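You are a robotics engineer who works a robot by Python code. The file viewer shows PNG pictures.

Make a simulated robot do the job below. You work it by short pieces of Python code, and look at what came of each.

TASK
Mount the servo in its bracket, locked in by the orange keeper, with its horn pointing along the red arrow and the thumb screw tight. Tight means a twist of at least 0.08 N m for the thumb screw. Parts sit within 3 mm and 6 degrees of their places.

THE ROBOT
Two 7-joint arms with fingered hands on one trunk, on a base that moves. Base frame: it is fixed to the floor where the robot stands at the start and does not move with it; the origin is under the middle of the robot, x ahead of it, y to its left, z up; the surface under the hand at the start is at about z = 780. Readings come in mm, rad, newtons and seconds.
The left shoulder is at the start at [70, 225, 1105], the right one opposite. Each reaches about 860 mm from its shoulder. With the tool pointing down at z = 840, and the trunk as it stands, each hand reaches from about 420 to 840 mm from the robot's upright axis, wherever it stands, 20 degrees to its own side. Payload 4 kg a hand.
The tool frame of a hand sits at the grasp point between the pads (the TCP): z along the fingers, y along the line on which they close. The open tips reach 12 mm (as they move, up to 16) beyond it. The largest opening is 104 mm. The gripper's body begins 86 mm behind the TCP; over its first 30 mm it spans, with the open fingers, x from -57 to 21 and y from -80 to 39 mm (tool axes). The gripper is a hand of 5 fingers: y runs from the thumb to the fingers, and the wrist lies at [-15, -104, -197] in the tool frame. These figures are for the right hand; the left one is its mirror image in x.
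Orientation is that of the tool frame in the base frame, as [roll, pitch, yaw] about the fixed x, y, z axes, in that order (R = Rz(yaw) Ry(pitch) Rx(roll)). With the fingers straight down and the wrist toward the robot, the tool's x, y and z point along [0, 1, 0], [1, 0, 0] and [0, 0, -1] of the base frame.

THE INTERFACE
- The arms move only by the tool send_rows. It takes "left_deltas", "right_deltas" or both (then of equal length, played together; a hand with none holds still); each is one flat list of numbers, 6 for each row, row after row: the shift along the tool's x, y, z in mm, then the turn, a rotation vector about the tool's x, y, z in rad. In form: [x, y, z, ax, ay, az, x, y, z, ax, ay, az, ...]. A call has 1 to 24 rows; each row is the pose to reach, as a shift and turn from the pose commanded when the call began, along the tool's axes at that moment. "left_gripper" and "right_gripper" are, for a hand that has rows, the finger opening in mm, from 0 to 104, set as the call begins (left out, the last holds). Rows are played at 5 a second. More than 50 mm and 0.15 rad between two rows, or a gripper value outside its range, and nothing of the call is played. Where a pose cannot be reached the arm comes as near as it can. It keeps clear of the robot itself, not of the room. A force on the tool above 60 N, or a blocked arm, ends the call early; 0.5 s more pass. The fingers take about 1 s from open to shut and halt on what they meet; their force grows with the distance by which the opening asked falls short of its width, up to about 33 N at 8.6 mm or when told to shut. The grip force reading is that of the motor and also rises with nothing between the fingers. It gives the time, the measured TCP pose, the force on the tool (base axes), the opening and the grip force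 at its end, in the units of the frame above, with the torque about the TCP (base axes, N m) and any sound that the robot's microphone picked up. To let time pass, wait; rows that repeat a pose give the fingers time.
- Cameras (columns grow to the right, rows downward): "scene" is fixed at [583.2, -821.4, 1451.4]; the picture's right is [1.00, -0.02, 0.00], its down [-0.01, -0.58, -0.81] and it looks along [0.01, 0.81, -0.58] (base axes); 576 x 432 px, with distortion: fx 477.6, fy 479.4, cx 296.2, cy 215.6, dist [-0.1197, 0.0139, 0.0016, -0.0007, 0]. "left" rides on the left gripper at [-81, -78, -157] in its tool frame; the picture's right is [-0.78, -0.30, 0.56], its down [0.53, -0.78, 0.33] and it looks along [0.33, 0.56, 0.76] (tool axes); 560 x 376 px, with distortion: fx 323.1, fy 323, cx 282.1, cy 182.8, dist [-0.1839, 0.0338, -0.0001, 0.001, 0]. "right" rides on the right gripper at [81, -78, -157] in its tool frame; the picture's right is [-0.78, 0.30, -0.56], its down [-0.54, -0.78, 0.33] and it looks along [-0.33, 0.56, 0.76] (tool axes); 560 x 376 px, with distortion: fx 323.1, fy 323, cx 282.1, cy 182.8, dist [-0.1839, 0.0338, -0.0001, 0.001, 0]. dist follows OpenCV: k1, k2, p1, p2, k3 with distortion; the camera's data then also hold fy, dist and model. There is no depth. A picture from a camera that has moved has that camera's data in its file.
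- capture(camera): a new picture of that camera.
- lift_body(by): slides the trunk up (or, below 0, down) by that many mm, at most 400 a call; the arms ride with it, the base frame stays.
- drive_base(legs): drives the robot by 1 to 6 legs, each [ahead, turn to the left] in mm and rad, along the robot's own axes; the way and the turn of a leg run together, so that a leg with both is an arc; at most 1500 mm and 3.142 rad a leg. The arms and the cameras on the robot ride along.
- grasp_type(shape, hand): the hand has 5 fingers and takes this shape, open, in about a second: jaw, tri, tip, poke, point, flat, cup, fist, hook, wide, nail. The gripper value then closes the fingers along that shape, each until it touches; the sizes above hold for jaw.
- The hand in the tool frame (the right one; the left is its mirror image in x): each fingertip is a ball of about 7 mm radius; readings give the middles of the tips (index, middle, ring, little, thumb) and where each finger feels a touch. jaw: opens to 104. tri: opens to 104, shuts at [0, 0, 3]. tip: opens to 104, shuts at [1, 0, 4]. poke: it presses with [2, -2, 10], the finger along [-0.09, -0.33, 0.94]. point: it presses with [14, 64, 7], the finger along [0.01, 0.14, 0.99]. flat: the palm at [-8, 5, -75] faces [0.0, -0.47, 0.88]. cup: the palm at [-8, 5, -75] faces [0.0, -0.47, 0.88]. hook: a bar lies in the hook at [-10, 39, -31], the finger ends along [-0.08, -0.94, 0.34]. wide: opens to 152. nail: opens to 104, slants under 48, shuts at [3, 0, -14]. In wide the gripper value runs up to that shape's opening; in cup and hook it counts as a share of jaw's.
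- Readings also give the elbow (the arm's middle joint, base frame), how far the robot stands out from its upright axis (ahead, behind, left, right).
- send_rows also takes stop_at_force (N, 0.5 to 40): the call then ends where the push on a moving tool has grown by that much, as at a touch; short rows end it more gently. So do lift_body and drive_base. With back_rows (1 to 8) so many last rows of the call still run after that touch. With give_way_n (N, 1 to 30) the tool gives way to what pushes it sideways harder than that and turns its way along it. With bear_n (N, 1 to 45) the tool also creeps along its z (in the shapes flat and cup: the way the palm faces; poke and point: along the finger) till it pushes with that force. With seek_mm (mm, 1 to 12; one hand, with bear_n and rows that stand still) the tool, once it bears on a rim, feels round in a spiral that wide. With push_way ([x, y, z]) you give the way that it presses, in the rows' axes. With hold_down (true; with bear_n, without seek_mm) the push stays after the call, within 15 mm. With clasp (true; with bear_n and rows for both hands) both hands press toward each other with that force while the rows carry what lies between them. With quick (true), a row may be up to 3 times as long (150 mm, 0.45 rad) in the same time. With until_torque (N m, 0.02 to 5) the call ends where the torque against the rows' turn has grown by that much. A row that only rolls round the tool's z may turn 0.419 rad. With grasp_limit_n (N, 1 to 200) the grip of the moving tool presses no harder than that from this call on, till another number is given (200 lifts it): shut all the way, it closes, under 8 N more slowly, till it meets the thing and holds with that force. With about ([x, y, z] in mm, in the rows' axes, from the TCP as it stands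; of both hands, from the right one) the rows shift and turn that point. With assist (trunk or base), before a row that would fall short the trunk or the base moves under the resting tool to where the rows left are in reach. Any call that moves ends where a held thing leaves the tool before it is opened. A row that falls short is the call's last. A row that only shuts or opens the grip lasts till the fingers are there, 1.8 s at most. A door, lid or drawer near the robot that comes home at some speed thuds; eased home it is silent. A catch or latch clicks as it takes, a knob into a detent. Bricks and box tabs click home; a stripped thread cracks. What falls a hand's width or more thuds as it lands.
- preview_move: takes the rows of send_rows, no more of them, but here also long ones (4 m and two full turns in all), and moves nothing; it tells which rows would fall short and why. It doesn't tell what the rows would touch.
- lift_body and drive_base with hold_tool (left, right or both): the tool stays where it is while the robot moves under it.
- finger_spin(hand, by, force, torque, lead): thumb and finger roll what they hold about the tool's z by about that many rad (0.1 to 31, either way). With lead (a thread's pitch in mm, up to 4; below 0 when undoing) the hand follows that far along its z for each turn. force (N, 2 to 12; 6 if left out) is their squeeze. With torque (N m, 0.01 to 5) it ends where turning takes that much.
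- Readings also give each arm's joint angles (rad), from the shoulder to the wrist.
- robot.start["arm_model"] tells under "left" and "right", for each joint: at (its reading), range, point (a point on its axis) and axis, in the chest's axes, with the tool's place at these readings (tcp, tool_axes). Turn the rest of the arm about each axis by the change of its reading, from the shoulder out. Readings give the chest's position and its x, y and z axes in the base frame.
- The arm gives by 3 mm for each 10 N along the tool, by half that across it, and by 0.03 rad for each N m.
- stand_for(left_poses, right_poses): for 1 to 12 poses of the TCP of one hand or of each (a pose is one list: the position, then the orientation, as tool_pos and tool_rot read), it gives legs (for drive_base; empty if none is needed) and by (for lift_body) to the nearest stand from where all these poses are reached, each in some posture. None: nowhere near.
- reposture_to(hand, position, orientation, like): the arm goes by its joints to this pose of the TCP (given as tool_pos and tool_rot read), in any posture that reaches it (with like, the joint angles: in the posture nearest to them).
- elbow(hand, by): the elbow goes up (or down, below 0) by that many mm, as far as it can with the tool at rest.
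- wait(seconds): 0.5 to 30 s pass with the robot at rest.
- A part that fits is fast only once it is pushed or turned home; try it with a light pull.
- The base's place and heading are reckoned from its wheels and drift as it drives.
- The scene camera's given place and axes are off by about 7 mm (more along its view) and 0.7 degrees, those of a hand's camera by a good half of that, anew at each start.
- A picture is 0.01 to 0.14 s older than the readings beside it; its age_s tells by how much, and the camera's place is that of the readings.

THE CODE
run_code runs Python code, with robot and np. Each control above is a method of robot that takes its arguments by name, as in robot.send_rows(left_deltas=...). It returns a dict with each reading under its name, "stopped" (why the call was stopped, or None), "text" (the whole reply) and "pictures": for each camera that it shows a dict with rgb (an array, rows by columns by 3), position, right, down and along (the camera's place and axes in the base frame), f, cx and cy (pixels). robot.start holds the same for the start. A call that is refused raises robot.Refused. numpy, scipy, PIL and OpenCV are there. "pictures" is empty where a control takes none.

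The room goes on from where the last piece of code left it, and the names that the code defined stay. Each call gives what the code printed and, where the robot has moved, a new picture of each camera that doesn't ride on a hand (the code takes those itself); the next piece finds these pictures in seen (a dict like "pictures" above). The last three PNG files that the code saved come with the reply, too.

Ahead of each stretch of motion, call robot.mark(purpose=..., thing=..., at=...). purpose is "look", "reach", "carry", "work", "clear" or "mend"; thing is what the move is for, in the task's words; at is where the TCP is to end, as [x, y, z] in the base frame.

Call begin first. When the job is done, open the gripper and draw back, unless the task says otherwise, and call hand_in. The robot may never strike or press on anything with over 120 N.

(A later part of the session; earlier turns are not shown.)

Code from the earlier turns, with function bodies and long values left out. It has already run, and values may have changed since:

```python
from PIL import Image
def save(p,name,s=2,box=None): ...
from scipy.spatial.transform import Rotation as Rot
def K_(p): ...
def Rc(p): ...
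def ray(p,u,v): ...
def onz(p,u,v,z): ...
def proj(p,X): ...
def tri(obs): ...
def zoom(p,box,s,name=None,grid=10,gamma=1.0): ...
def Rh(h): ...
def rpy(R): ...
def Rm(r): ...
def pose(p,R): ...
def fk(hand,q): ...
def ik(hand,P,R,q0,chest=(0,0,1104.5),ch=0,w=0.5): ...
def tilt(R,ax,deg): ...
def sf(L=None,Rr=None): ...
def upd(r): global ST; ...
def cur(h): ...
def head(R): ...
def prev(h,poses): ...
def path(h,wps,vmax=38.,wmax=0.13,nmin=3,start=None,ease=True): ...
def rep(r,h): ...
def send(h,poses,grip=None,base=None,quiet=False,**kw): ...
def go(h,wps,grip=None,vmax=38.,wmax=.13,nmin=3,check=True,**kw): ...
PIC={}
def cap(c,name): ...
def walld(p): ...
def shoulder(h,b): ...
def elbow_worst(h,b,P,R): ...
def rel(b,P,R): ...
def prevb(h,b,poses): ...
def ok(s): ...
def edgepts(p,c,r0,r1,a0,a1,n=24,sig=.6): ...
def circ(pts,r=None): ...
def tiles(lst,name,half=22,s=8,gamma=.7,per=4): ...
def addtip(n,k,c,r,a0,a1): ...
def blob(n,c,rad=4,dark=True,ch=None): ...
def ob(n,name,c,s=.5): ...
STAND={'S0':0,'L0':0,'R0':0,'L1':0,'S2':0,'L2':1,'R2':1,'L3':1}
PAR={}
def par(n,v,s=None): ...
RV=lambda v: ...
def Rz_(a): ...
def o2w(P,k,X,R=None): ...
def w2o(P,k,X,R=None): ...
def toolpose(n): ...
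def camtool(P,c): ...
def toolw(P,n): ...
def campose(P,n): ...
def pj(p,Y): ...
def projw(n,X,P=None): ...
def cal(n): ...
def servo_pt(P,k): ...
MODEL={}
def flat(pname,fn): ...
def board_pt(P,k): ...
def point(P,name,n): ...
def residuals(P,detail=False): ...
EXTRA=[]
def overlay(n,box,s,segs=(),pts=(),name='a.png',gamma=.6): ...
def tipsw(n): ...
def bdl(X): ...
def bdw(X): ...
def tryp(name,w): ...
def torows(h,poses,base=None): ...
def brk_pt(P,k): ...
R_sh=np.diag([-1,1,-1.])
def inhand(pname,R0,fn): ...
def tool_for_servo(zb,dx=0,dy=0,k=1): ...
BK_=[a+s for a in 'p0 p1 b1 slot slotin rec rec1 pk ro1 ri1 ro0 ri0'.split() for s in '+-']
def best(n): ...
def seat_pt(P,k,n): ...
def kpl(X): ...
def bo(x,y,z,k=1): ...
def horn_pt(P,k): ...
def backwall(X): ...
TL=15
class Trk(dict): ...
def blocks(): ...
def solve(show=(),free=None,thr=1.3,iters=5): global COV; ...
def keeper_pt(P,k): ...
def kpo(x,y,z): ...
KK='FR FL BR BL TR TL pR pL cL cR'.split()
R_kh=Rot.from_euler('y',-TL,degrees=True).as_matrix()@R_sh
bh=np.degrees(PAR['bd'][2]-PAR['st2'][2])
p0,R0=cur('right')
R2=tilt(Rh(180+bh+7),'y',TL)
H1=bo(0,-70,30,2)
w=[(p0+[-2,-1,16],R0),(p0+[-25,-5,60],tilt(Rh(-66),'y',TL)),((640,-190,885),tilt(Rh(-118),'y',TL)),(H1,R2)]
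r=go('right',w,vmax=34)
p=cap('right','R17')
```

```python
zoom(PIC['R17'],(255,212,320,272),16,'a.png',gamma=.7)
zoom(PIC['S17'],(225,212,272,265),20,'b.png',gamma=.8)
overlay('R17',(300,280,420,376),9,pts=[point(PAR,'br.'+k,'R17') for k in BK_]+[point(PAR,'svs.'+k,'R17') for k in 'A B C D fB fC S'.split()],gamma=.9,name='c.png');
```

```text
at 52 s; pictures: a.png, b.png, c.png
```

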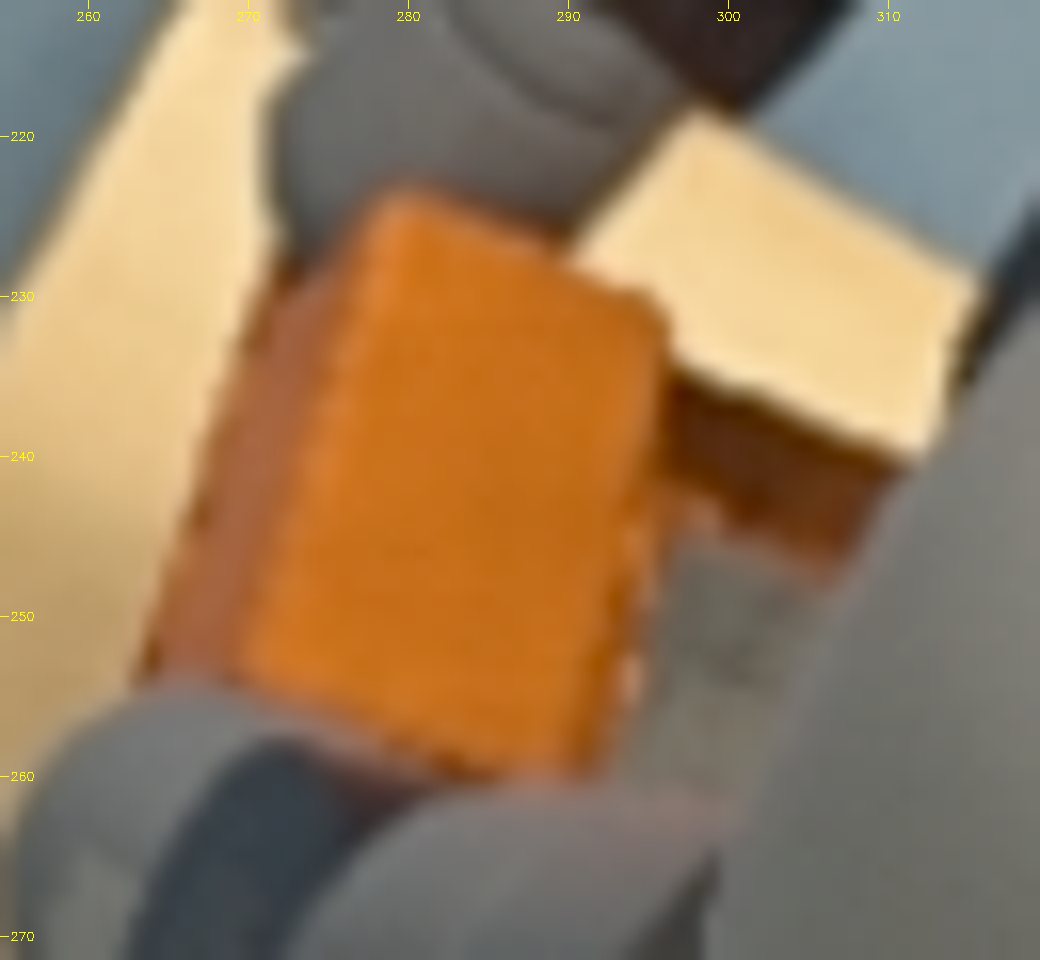

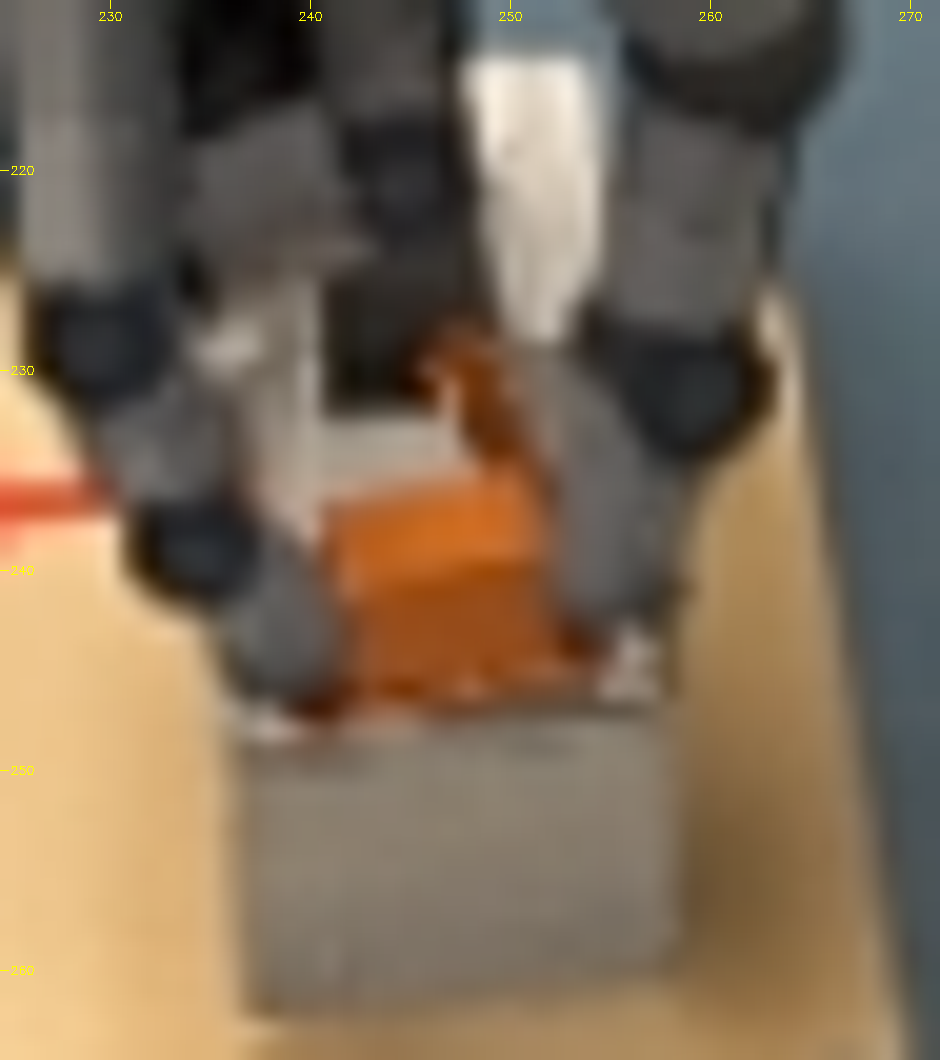

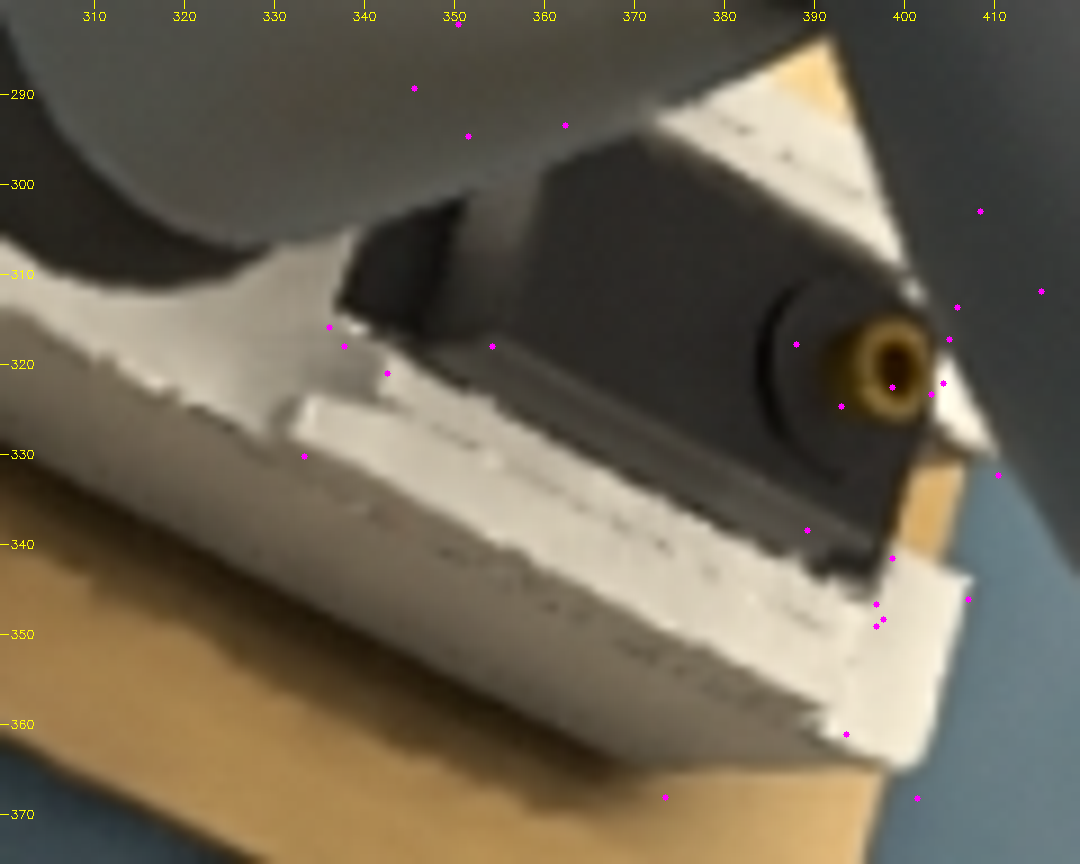

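```python
x=blob('R17',(222.7,307.5),5); ob('R17','bd.b3',x,.35); print(x)
ob('R17','bd.b4',(275,211.2),.7)
ob('R17','svs.S',(399,320.6),.5)
for k,c in {'slot+':(407.5,343.8),'slot-':(410.5,330.3),'ro0+':(331.5,328),'rec+':(336.5,314.3)}.items(): ob('R17','br.'+k,c,.7)
ALIAS={'S17':'R17'}
def inhand2(pname,R0,fn):
    f=inhand(pname,R0,fn); return lambda P,k,n:f(P,k,ALIAS.get(n,n))
def keeper_pt2(P,k): return keeper_pt(P,k) if isinstance(k,str) else np.array(k,float)
def new_kh(name,x0=None):
    MODEL[name]=inhand2(name,R_kh,keeper_pt2); par(name,[-5,-1.5,16,0,0,0] if x0 is None else x0,[3,1.5,2,.06,.15,.15])
new_kh('kh17')
for k,c in dict(BL=(278.2,222.3),FL=(297,230.7),BR=(268.8,254),cL=(297,244.3)).items(): ob('R17','kh17.'+k,c,.6)
for k,c in dict(FL=(240.2,237),FR=(251,234.8),BL=(241.3,241.3),BR=(252,239.3),TR=(247.7,227.5)).items(): ob('S17','kh17.'+k,c,.6)
def lineob(n,model,fa,fb,pts,s=.5):
    def f(P):
        a,b=projw(n,[MODEL[model](P,fa(P),n),MODEL[model](P,fb(P),n)],P); d=(b-a)/np.linalg.norm(b-a)
        return np.array([(q[0]-a[0])*d[1]-(q[1]-a[1])*d[0] for q in pts])/s
    EXTRA.append(f)
lineob('R17','kh17',lambda P:(5,P['kpe'][3],P['kpe'][0]),lambda P:(30,P['kpe'][3],P['kpe'][0]),[(297,234),(311,240.2)])
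lineob('R17','kh17',lambda P:(-P['kpd'][0]/2,17,0),lambda P:(-P['kpd'][0]/2,-17,0),[(271.3,228.5),(262.6,254)],.7)
lineob('R17','kh17',lambda P:(P['kpe'][1],10,P['kpe'][0]),lambda P:(P['kpe'][1],-10,P['kpe'][0]),[(292.5,259.5)],.7)
solve(['cam_right','st2','zt','brd','kh17','svs'])
def brl(X): return bdl(X)-[PAR['brd'][0],0,PAR['brd'][2]]
for k in [(0,0,0),(52,14,0),(52,-14,0),(0,17,0),(0,-17,0)]: print(k,brl(MODEL['kh17'](PAR,k,'R17')))
print([brl(t) for t in tipsw('R17')])
overlay('R17',(255,212,320,272),16,pts=[point(PAR,'kh17.'+k,'R17') for k in KK],gamma=.7);
overlay('S17',(225,212,272,265),20,pts=[point(PAR,'kh17.'+k,'S17') for k in KK],gamma=.7,name='b.png');
```

```text
[222.65 307.87]
cost 92.0 iters 3
cam_right [0.7959, 1.062, -4.8548, 0.003, -0.0008, 0.0041] +- [0.552, 0.573, 0.657, 0.002, 0.002, 0.001]
st2 [8.9002, 5.9882, -0.0281] +- [0.753, 1.271, 0.002]
zt [780.3084] +- [0.819]
brd [8.5576, 22.9725, 45.5061, -57.8505, 57.6663, 5.5922, 22.0143, 20.5226, 10.6618, 27.8276, 3.1255, 52.3275, 13.9673, -8.3037, 43.9043, 13.0] +- [0.174, 0.198, 0.711, 0.567, 0.287, 0.159, 0.313, 0.275, 0.226, 0.327, 0.568, 0.804, 0.251, 0.452, 0.335, 5.0]
kh17 [-6.1314, -2.0959, 14.3349, 0.0553, 0.0132, -0.0095] +- [0.604, 0.529, 0.879, 0.019, 0.016, 0.011]
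svs [0.0546, 0.23, -0.6544, 0.0107, 0.0037, -0.0035] +- [0.371, 0.398, 0.664, 0.015, 0.015, 0.01]
[('R0', 'kp.FR', [-0.2, -2.0]), ('R0', 'kp.FL', [-0.3, -1.3]), ('S8', 'svh.S', [-0.8, -1.9]), ('R13', 'kp.BL', [1.3, 0.5]), ('L0', 'tip0', [0.1, 1.3]), ('L0', 'tip4', [0.3, -2.3]), ('L2', 'tip1', [-0.3, -1.9]), ('R0', 'tip4', [-2.1, -2.6]), ('L4', 'tip4', [-1.3, 0.2]), ('R13', 'tip0', [-0.8, -1.7])]
(0, 0, 0) [  0.55 -68.38  16.17]
(52, 14, 0) [-21.07 -19.08  14.85]
(52, -14, 0) [  6.58 -14.87  16.3 ]
(0, 17, 0) [-16.23 -70.94  15.28]
(0, -17, 0) [ 17.34 -65.82  17.05]
[array([-16.14, -73.54,  28.36]), array([ -1.07, -48.41,  84.66]), array([ 16.89, -68.5 ,  28.29])]
at 52 s; pictures: a.png, b.png
```

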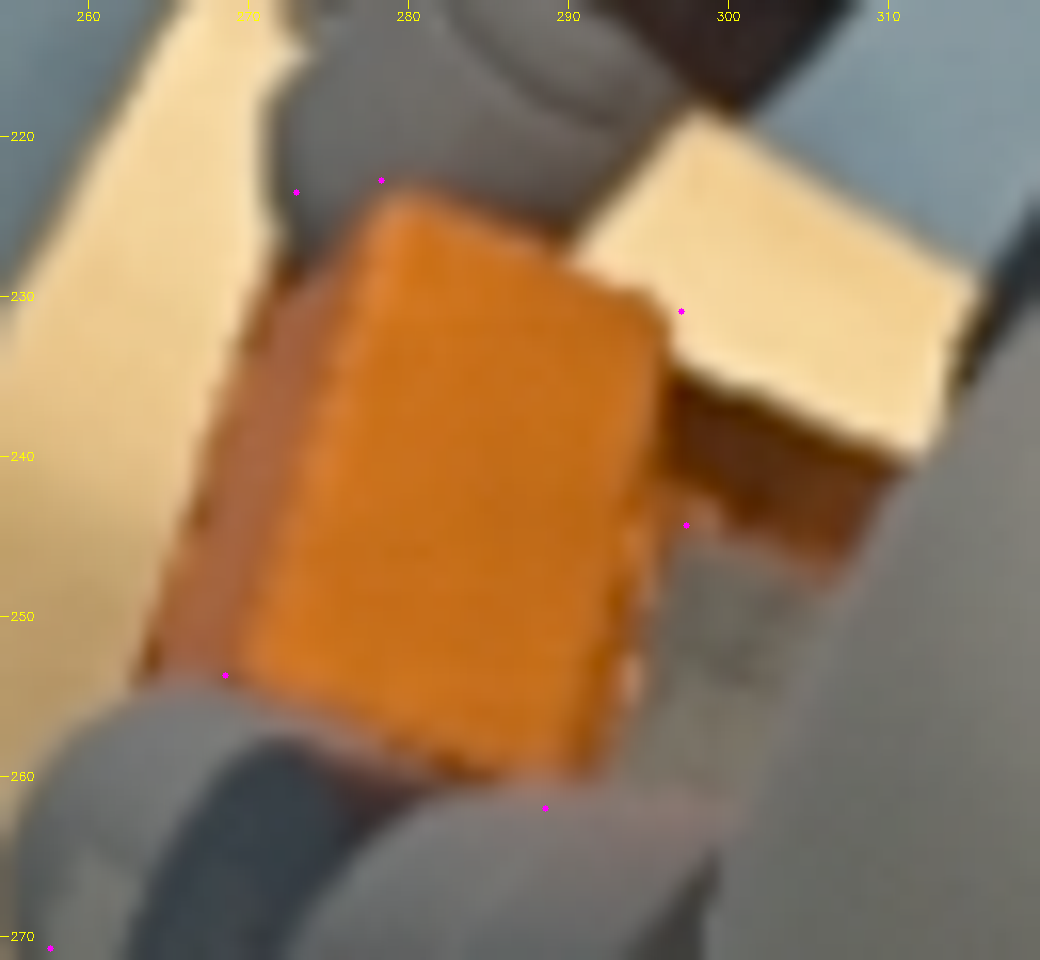

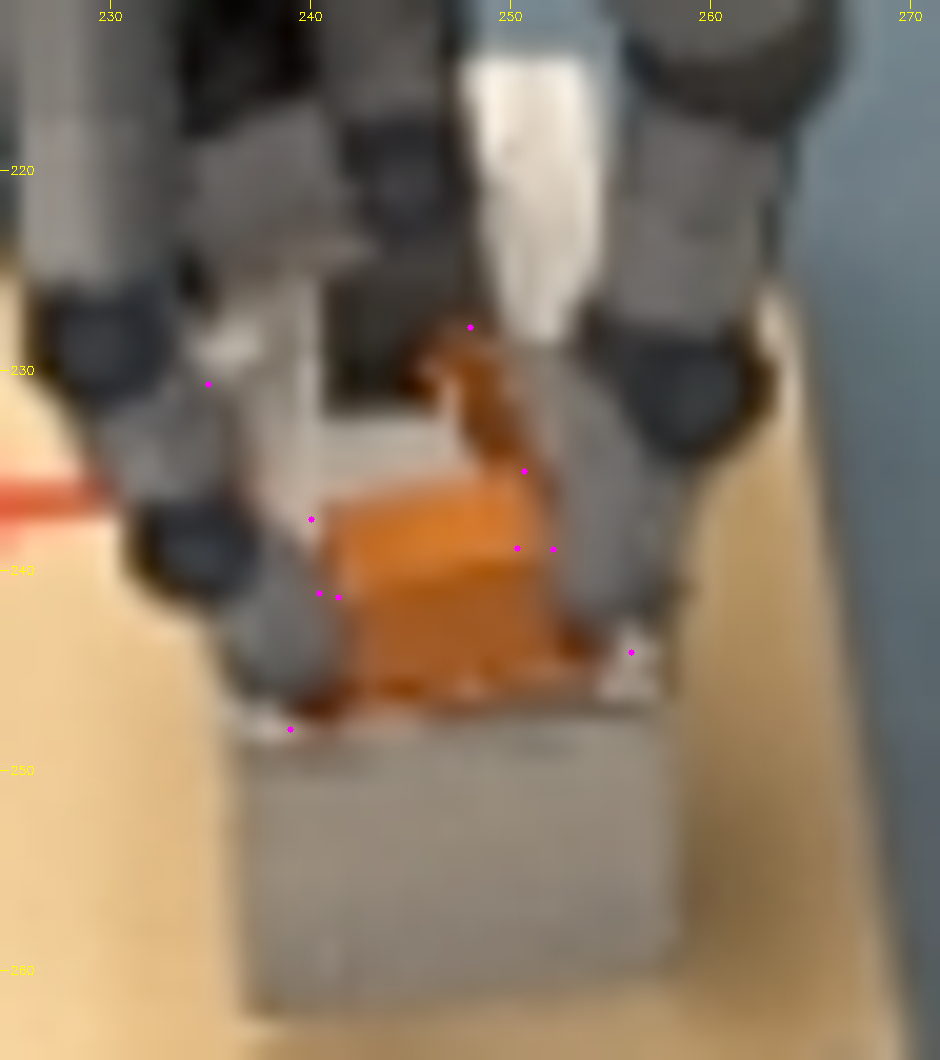

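```python
print('lip start',brl(onz(cal('R17'),342,323.7,PAR['zt'][0]+PAR['brd'][11])),brl(onz(cal('R17'),333.7,323,PAR['zt'][0]+PAR['brd'][11])))
def tool_for_keeper(kname,x,y,z,pitch=0,yaw=0,rollfrac=.7):
    """keeper origin at bracket coords (x,y,z); pitch>0 = nose down"""
    c=bdw([PAR['brd'][0]+x,y,PAR['brd'][2]+z]); Rk=Rz_(PAR['bd'][2]+np.pi/2+np.radians(yaw))@Rot.from_euler('y',pitch,degrees=True).as_matrix()
    d=PAR[kname].copy(); d[3]*=rollfrac; Rt=Rk@(RV(d[3:])@R_kh).T; return w2o(PAR,2,c-Rt@d[:3],Rt)
b=best('R17')
tg=tool_for_keeper('kh17',0,-63,1.8,1.2); print(tg[0],head(tg[1]),tg[1][:,2])
robot.mark(purpose='carry',thing='orange keeper',at=[float(x) for x in tg[0]])
ps=path('right',[tg],vmax=6,wmax=.05,start=b)
r=send('right',ps,base=b); print(r['right_fingertips'])
p=cap('right','R18'); STAND['R18']=2; cap('scene','S18');STAND['S18']=0; ALIAS['S18']='R18'
overlay('R18',(210,190,410,350),6,pts=[point(PAR,'kh17.'+k,'R18') for k in KK]+[point(PAR,'svs.S','R18'),point(PAR,'bd.b3','R18')],gamma=.8);
overlay('S18',(225,212,272,265),20,pts=[point(PAR,'kh17.'+k,'S18') for k in KK],gamma=.8,name='b.png');
zoom(PIC['R18'],(255,212,320,272),16,'c.png',gamma=.7)
for k in [(0,0,0),(52,14,0),(52,-14,0)]: print(k,brl(MODEL['kh17'](PAR,k,'R18')))
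```

```text
lip start [17.29 -2.6   6.82] [19.61 -8.48  6.82]
[478.74 -76.72 843.13] -171.22568014292386 [ 0.01 -0.27 -0.96]
t=53.8 stop=None right p=[480.2 -75.4 842. ] head=-171.3 z=[ 0.01 -0.27 -0.96] F=[-0.3, 0.8, -0.1] T=[0.04, 0.01, 0.01] w=16.4 gf=5.1
    right_touch: [[-0.3, 10.6, 4.0], -, -, -, [0.1, -11.9, 3.3]]
[[-0.1, 15.1, 3.3], [-7.9, -3.1, -57.0], [-24.8, -5.2, -64.2], [-37.6, -5.6, -69.8], [-0.7, -16.9, 2.8]]
(0, 0, 0) [  1.69 -61.88   0.74]
(52, 14, 0) [-12.44  -9.93  -0.37]
(52, -14, 0) [15.56 -9.85  0.08]
at 54 s; pictures: scene, a.png, b.png, c.png
```

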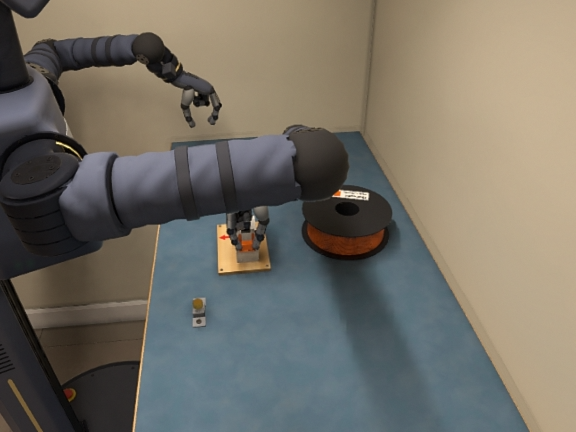

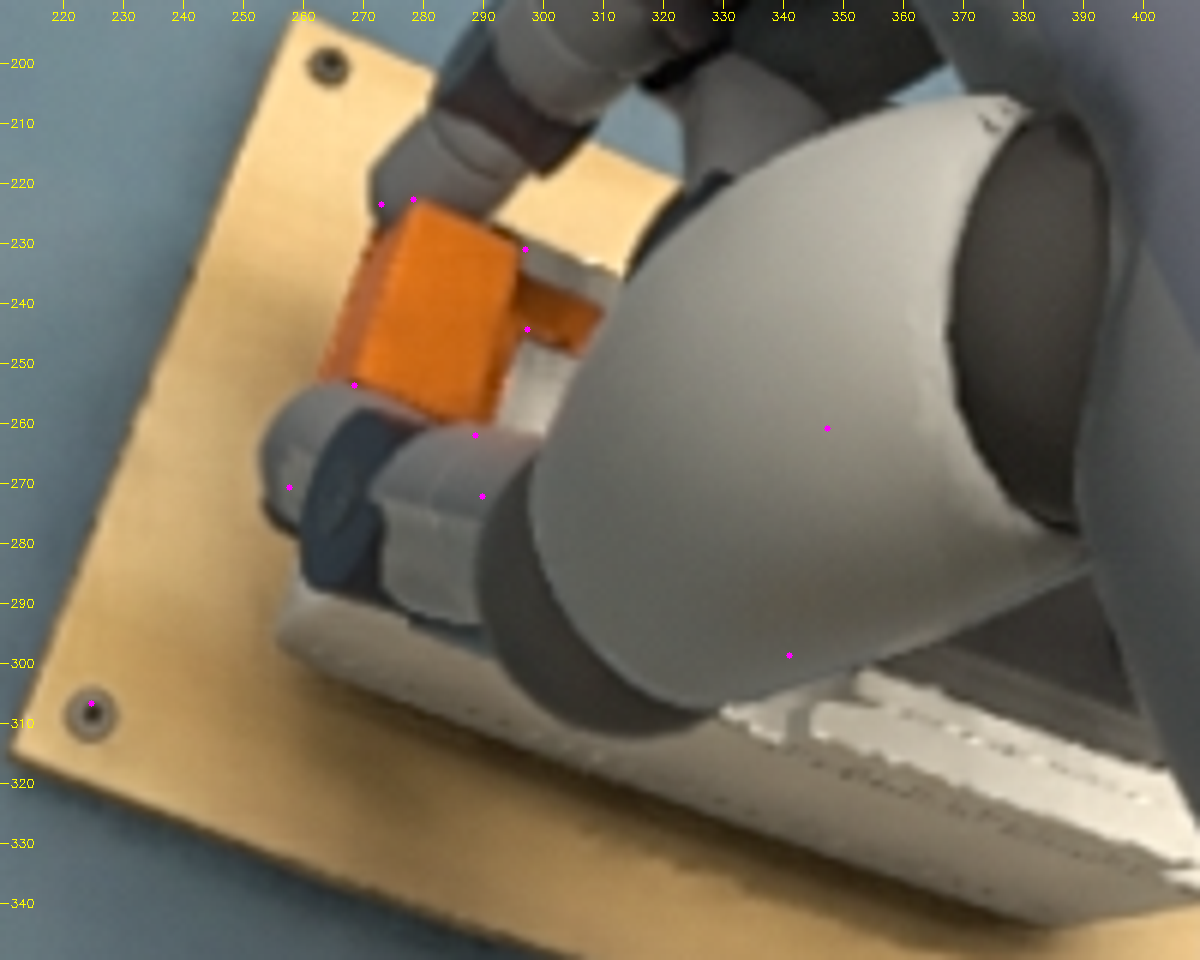

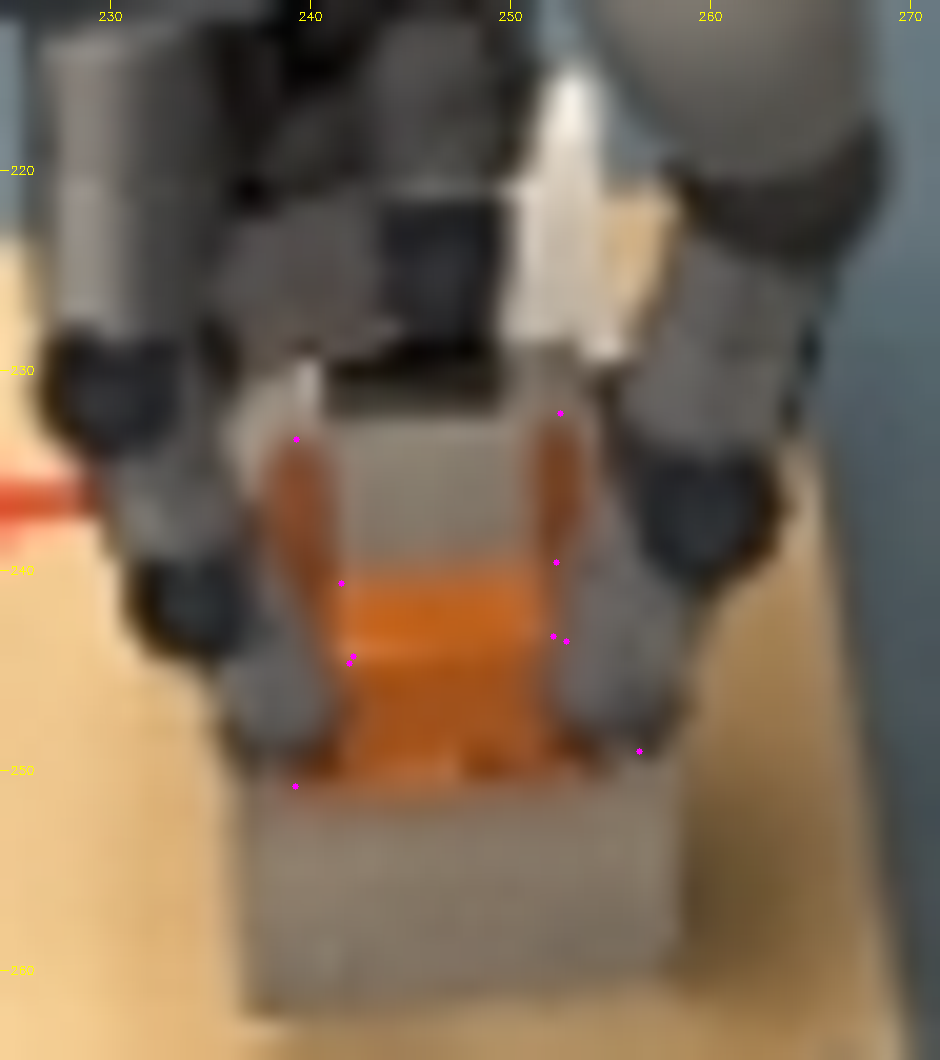

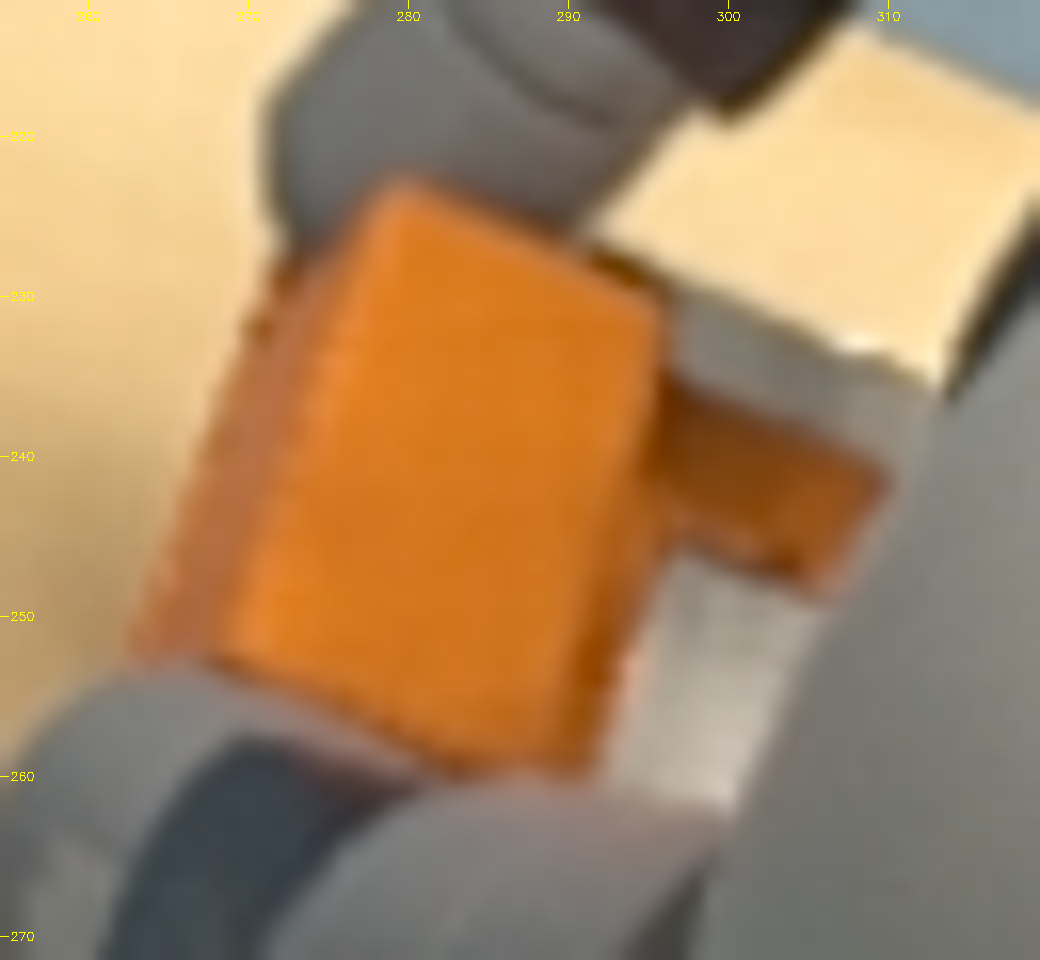

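```python
for name,c in [('b3',(224.6,308.5)),('b4',(264,200.5))]:
    x=blob('R18',c,4.8); ob('R18','bd.'+name,x,.35); print(x)
new_kh('kh18',PAR['kh17'])
EXTRA.append(lambda P:(P['kh18']-P['kh17'])/[.7,.7,.5,.02,.03,.05])
for k,c in dict(BL=(278.6,221.8),FL=(296.7,230.5),BR=(267.6,252.7),cL=(296.6,244.6)).items(): ob('R18','kh18.'+k,c,.6)
for k,c in dict(FL=(240.8,240.3),FR=(251.8,239),BL=(241.5,244.3),BR=(252.3,243.3),TR=(252.4,232.2),TL=(239.3,233.2)).items(): ob('S18','kh18.'+k,c,.5 if k[0]!='T' else .35)
lineob('R18','kh18',lambda P:(5,P['kpe'][3],P['kpe'][0]),lambda P:(30,P['kpe'][3],P['kpe'][0]),[(297,235),(310,240.7)])
lineob('R18','kh18',lambda P:(-P['kpd'][0]/2,17,0),lambda P:(-P['kpd'][0]/2,-17,0),[(271.5,228),(262.3,252.5)],.7)
MODEL['brf']=lambda P,k,n:np.array([P['bd'][0],P['bd'][1],P['zt'][0]])+Rz_(P['bd'][2])@(np.array([P['brd'][0],0,P['brd'][2]])+k)
lineob('R18','brf',lambda P:np.array([-P['brd'][1],-55,-.3]),lambda P:np.array([-P['brd'][1],-20,-.3]),[(293,227.5),(313,235.7)])
ob('S18','svs.fA',(240.6,232.3),.4);ob('S18','svs.fD',(249.7,231.8),.4)
solve(['cam_right','st2','zt','kh18','e_R18'])
for k in [(0,0,0),(52,14,0),(52,-14,0)]: print(k,brl(MODEL['kh18'](PAR,k,'R18')))
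print([brl(t) for t in tipsw('R18')])
```

```text
[224.97 308.93]
[264.38 200.7 ]
cost 100.1 iters 3
cam_right [0.6452, 0.7221, -4.7484, 0.0024, -0.0004, 0.0041] +- [0.525, 0.545, 0.608, 0.002, 0.002, 0.001]
st2 [8.7607, 5.5229, -0.0277] +- [0.742, 1.228, 0.002]
zt [780.21] +- [0.791]
kh18 [-5.5631, -2.0056, 14.1438, 0.0588, 0.0106, 0.0144] +- [0.537, 0.452, 0.743, 0.015, 0.012, 0.009]
e_R18 [-0.4781, -0.4152, 0.3135, -0.0002, 0.0, 0.0001] +- [0.322, 0.318, 0.356, 0.001, 0.001, 0.001]
[('R0', 'kp.FR', [-0.1, -2.0]), ('R0', 'kp.FL', [-0.2, -1.4]), ('S8', 'svh.S', [-0.8, -1.9]), ('R13', 'kp.BL', [1.4, 0.5]), ('L0', 'tip4', [0.3, -2.3]), ('L2', 'tip1', [-0.4, -2.0]), ('R0', 'tip4', [-1.9, -2.2]), ('L4', 'tip4', [-1.4, 0.1]), ('R13', 'tip0', [-0.7, -1.4])]
(0, 0, 0) [  0.67 -62.92   1.76]
(52, 14, 0) [-12.32 -10.67   0.63]
(52, -14, 0) [ 15.67 -11.21   1.35]
[array([-16.06, -65.  ,  14.25]), array([  4.58, -42.04,  69.71]), array([ 15.94, -64.95,  13.46])]
at 54 s; pictures: none, as the robot has not moved
```

```python
b=best('R18')
ys=[-62.5,-60,-56,-52,-47,-42,-37,-32,-27,-22,-18,-15,-13,-11.5,-10]
ps=[tool_for_keeper('kh18',0,y,np.interp(y,[-62,-45],[.9,.4]),np.interp(y,[-56,-40],[1.2,.4])) for y in ys]
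robot.mark(purpose='work',thing='orange keeper',at=[float(x) for x in ps[-1][0]])
r=send('right',ps,base=b,stop_at_force=3.5); print(r['right_fingertips'])
p=cap('right','R19'); STAND['R19']=2; cap('scene','S19');STAND['S19']=0; ALIAS['S19']='R19'
overlay('R19',(190,170,390,330),6,pts=[point(PAR,'kh18.'+k,'R19') for k in KK]+[point(PAR,'svs.S','R19'),point(PAR,'bd.b3','R19')],gamma=.8);
overlay('S19',(222,205,272,262),20,pts=[point(PAR,'kh18.'+k,'S19') for k in KK],gamma=.8,name='b.png');
for k in [(0,0,0),(52,14,0),(52,-14,0)]: print(k,brl(MODEL['kh18'](PAR,k,'R19')))
```

```text
t=57.0 stop=None right p=[470.1 -25.1 841.8] head=-169.8 z=[ 0.01 -0.26 -0.96] F=[0.2, 0.0, -0.2] T=[0.0, -0.01, -0.01] w=14.1 gf=4.7
    right_touch: [[-0.1, 10.2, 3.6], -, -, -, [0.2, -11.6, 4.3]]
[[0.1, 13.4, 4.3], [-7.9, -3.1, -57.0], [-24.8, -5.2, -64.2], [-37.6, -5.6, -69.8], [-0.7, -16.9, 2.8]]
(0, 0, 0) [ -0.88 -10.94   1.27]
(52, 14, 0) [-15.24  40.95   0.3 ]
(52, -14, 0) [12.75 41.15  0.81]
at 57 s; pictures: scene, a.png, b.png
```

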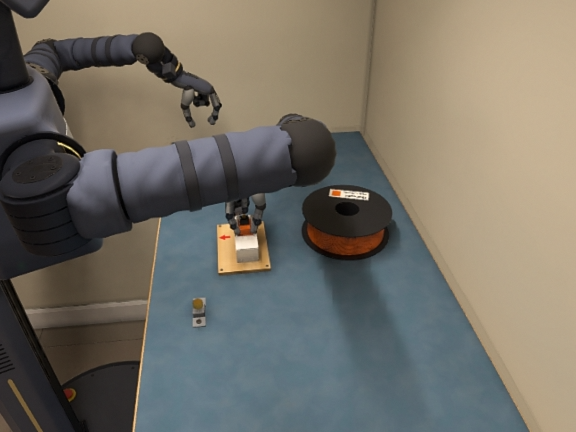

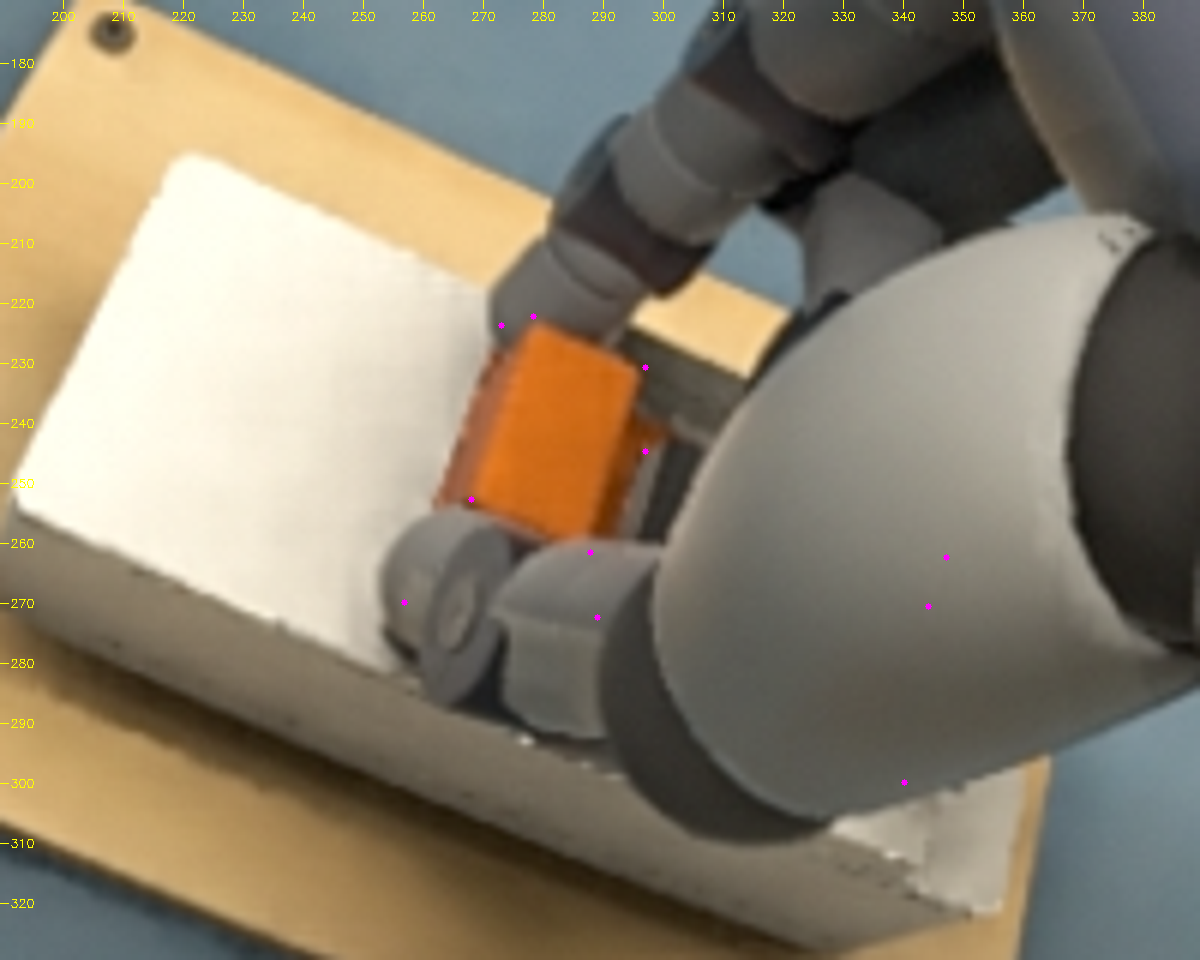

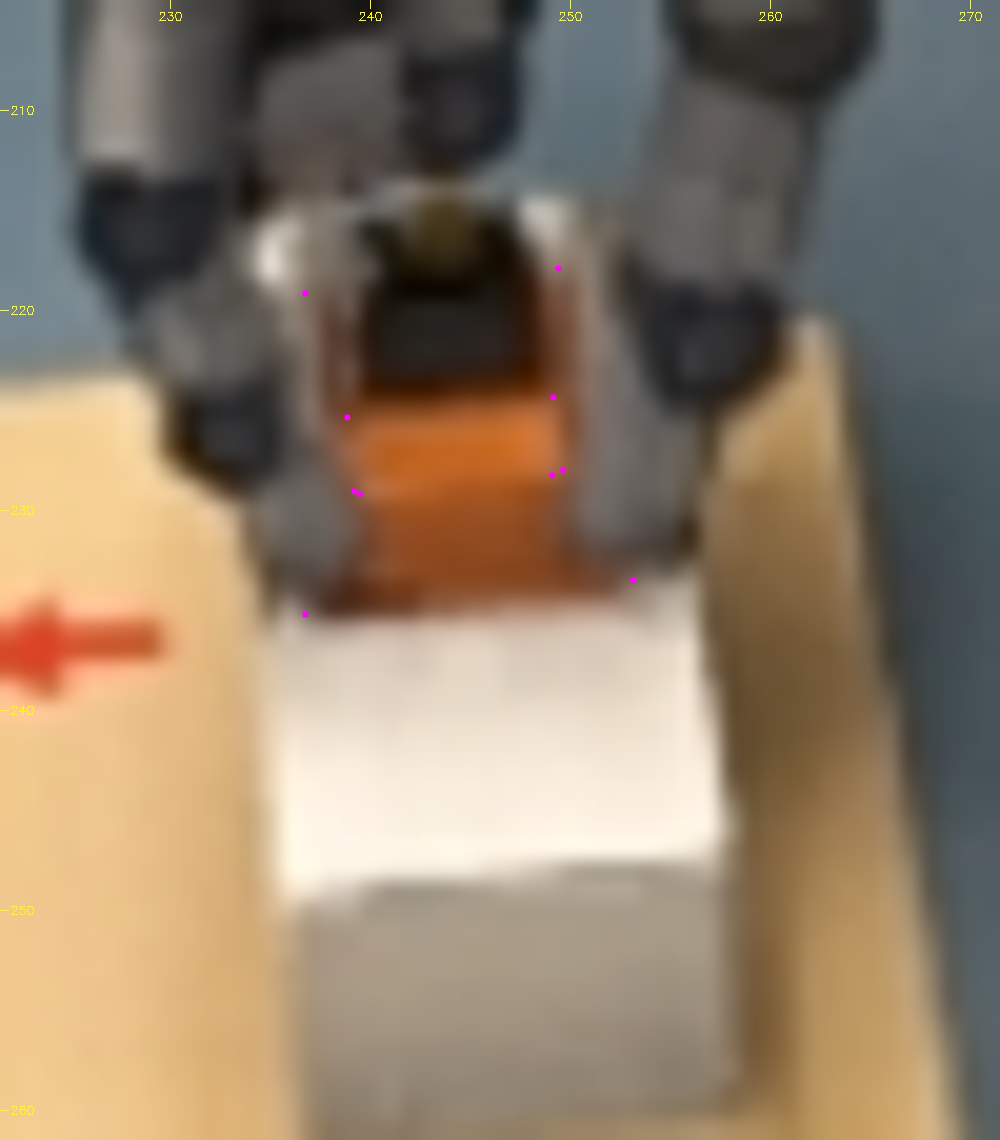

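```python
p0,R0=cur('right'); ey=Rz_(PAR['bd'][2]-PAR['st2'][2])@[0,1,0]; ex=Rz_(PAR['bd'][2]-PAR['st2'][2])@[1,0,0]
ps=[(p0+ey*d+ex*.3+[0,0,-.4],R0) for d in (1.5,3,4.5,6)]
robot.mark(purpose='work',thing='orange keeper',at=[float(x) for x in p0+ey*2])
r=send('right',ps,stop_at_force=4); print(r['text'])
p=cap('right','R20'); STAND['R20']=2; cap('scene','S20');STAND['S20']=0; ALIAS['S20']='R20'
overlay('R20',(190,170,390,330),6,pts=[point(PAR,'kh18.'+k,'R20') for k in KK]+[point(PAR,'svs.S','R20'),point(PAR,'bd.b3','R20')],gamma=.8);
overlay('S20',(222,205,272,262),20,pts=[point(PAR,'kh18.'+k,'S20') for k in KK],gamma=.8,name='b.png');
for k in [(0,0,0),(52,14,0),(52,-14,0)]: print(k,brl(MODEL['kh18'](PAR,k,'R20')))
```

```text
t=58.5 stop=stopped in row 4 (right hand): the force on the tool changed by as much as was asked; the commanded pose now lies on the row's line, as far along as the tool got right p=[469.8 -22.8 841. ] head=-169.8 z=[ 0.01 -0.27 -0.96] F=[1.0, -2.4, 0.8] T=[-0.05, 0.03, 0.02] w=14.5 gf=4.8
    right_touch: [[-0.3, 8.8, 4.2], -, -, -, [1.1, -12.7, 3.5]]
time_s: 58.5
left_tool_pos: [329.9, 300.2, 934.6]
left_tool_rot: [-3.14, 0.002, 2.07]
left_contact_force: [0.7, 0.6, 0.1]
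left_torque: [0.0, 0.0, -0.03]
left_gripper_width: 33.8
left_gripper_force: 0.0
left_shape: tri
left_fingertips: [[-9.6, 24.1, 3.4], [8.7, 23.7, 3.8], [24.8, -6.8, -56.2], [35.9, -8.8, -60.7], [-0.6, -24.2, 2.8]]
left_joint angles: [1.075, 1.384, -0.974, 2.321, 1.087, -1.288, 0.897]
left_elbow: [-64.8, 353.0, 1089.8]
right_tool_pos: [469.8, -22.8, 841.0]
right_tool_rot: [3.099, -0.27, -1.382]
right_contact_force: [1.0, -2.4, 0.8]
right_torque: [-0.05, 0.03, 0.02]
right_gripper_width: 14.5
right_gripper_force: 4.8
right_shape: tip
right_fingertips: [[0.1, 13.4, 4.3], [-7.9, -3.1, -57.0], [-24.8, -5.2, -64.2], [-37.6, -5.6, -69.8], [0.7, -17.9, 2.5]]
right_touch: [[-0.3, 8.8, 4.2], -, -, -, [1.1, -12.7, 3.5]]
right_joint angles: [1.642, 0.253, -1.965, 1.443, -0.773, 1.529, 1.468]
right_elbow: [589.8, -226.8, 1130.9]
right joints allow a turn about the tool's z of: [1.396, -4.712]
trunk travel left (down, up): [-611.0, 329.0]
robot x, y, heading: [101.0, -187.5, 0.557]
stands out: [593.0, 270.0, 618.0, 365.0]
chest position: [100.0, -186.4, 1116.1]
chest axes: [[0.8521, 0.5234, 0.0001], [-0.5234, 0.8521, 0.0004], [0.0001, -0.0004, 1.0]]
stops so far: 1
stopped in row 4 (right hand): the force on the tool changed by as much as was asked; the commanded pose now lies on the row's line, as far along as the tool got
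(0, 0, 0) [-0.48 -9.45  1.03]
(52, 14, 0) [-14.81  42.45  -0.08]
(52, -14, 0) [13.18 42.63  0.46]
at 58 s; pictures: scene, a.png, b.png
```

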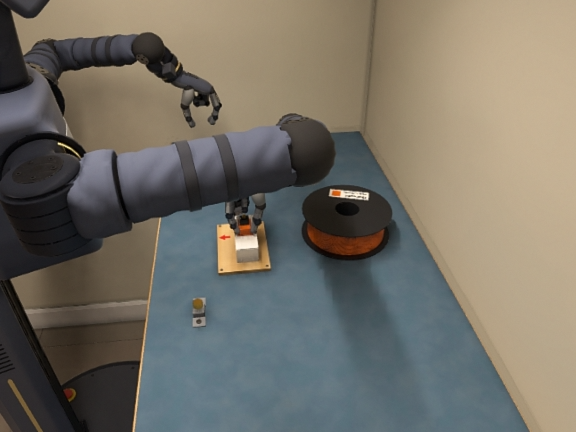

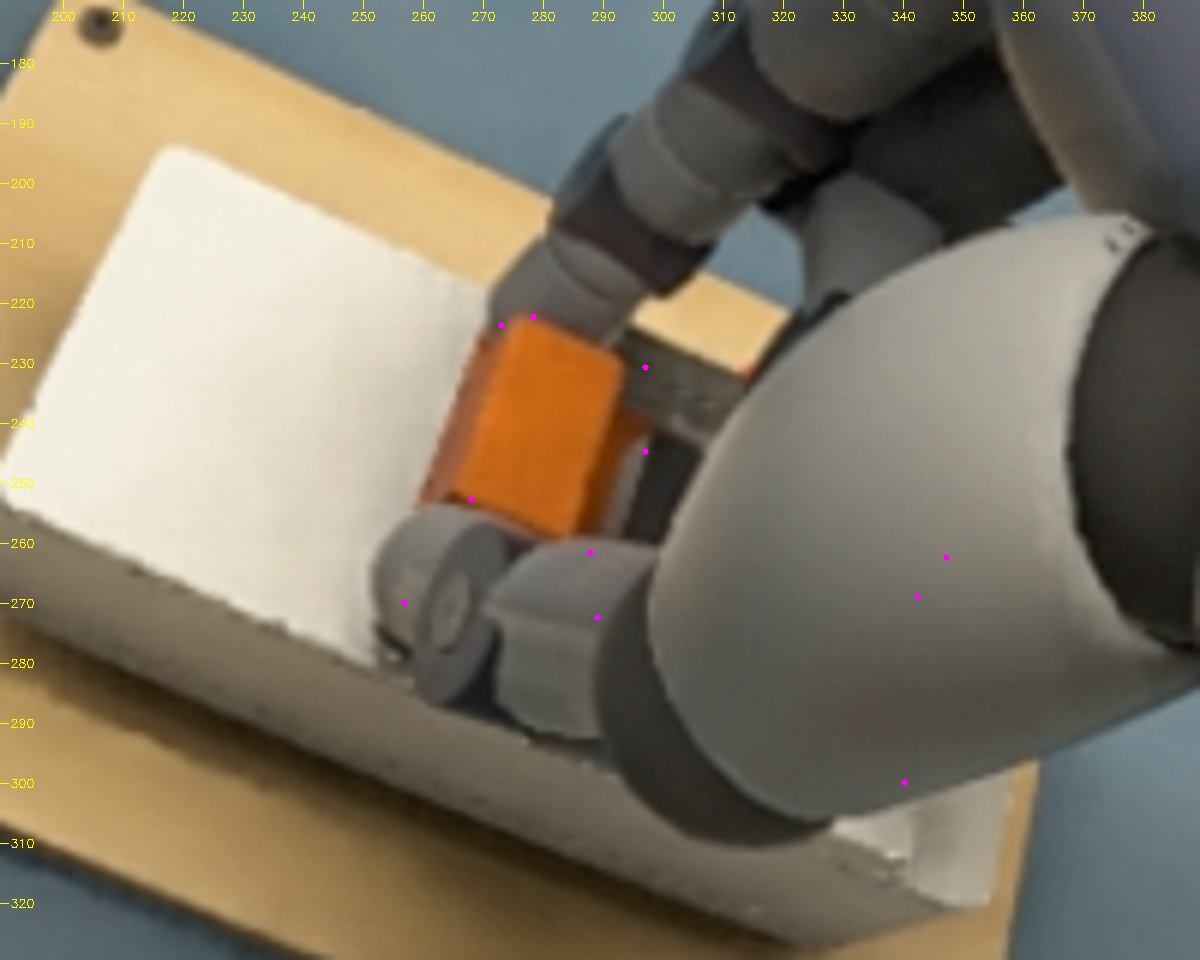

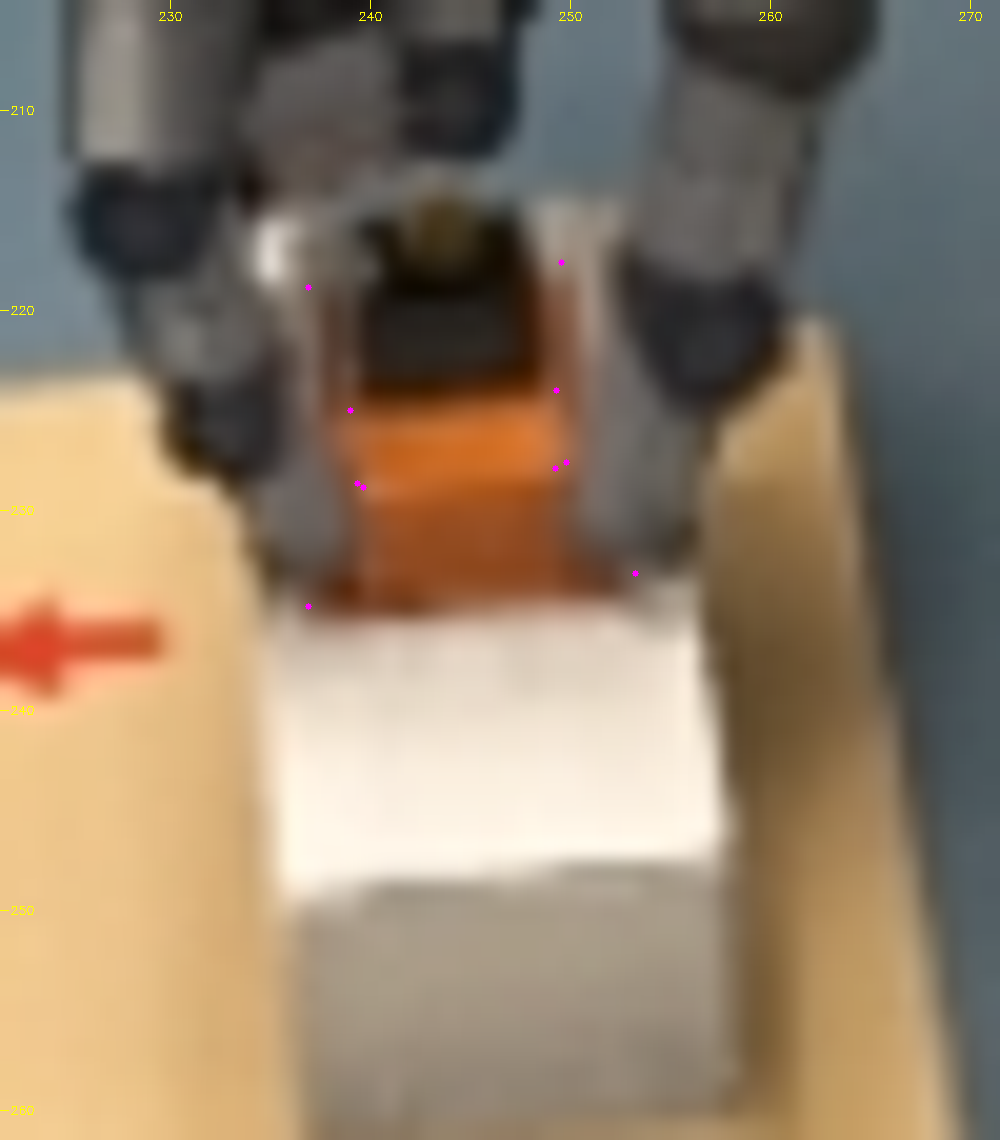

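```python
a=zoom(PIC['R19'],(258,215,318,265),12,gamma=.5); b=zoom(PIC['R20'],(256,214,316,264),12,gamma=.5)
Image.fromarray(np.hstack([a,b])).save('a.png')
for n in ['R19','R20']:
    for name in ['b3','b4']:
        c=projw(n,point(PAR,'bd.'+name,n))[0]; x=blob(n,c,4.8); print(n,name,c,x); ob(n,'bd.'+name,x,.35)
solve(['e_R19','e_R20'],thr=2.5)
L,W,H,hf=PAR['svd'][:4]
def svq(x,y,z): 
    d=PAR['svs']; return point(PAR,'br.c+','R20')+Rz_(PAR['bd'][2])@(d[:3]+RV(d[3:])@Rz_(np.pi/2)@(np.array([x,y,z])-[0,0,hf]))
print(brl(svq(-L/2,0,H)))
overlay('R20',(256,214,316,264),18,segs=[(svq(-L/2,W/2,H),svq(-L/2,-W/2,H)),(svq(-L/2,W/2,hf+4.3),svq(-L/2,-W/2,hf+4.3))],gamma=.5,name='b.png');
```

```text
R19 b3 [152.51 278.77] [152.92 277.96]
R19 b4 [207.94 175.82] [208.31 175.05]
R20 b3 [150.93 277.35] [150.09 276.88]
R20 b4 [206.59 174.62] [206.29 173.98]
cost 101.6 iters 3
e_R19 [0.356, -0.084, -0.1071, 0.0, -0.0002, 0.0001] +- [0.276, 0.262, 0.368, 0.001, 0.001, 0.001]
e_R20 [-0.1288, 0.2904, -0.0945, 0.0002, 0.0, 0.0001] +- [0.272, 0.266, 0.368, 0.001, 0.001, 0.001]
[]
[ 0.11  2.68 11.22]
at 58 s; pictures: a.png, b.png
```

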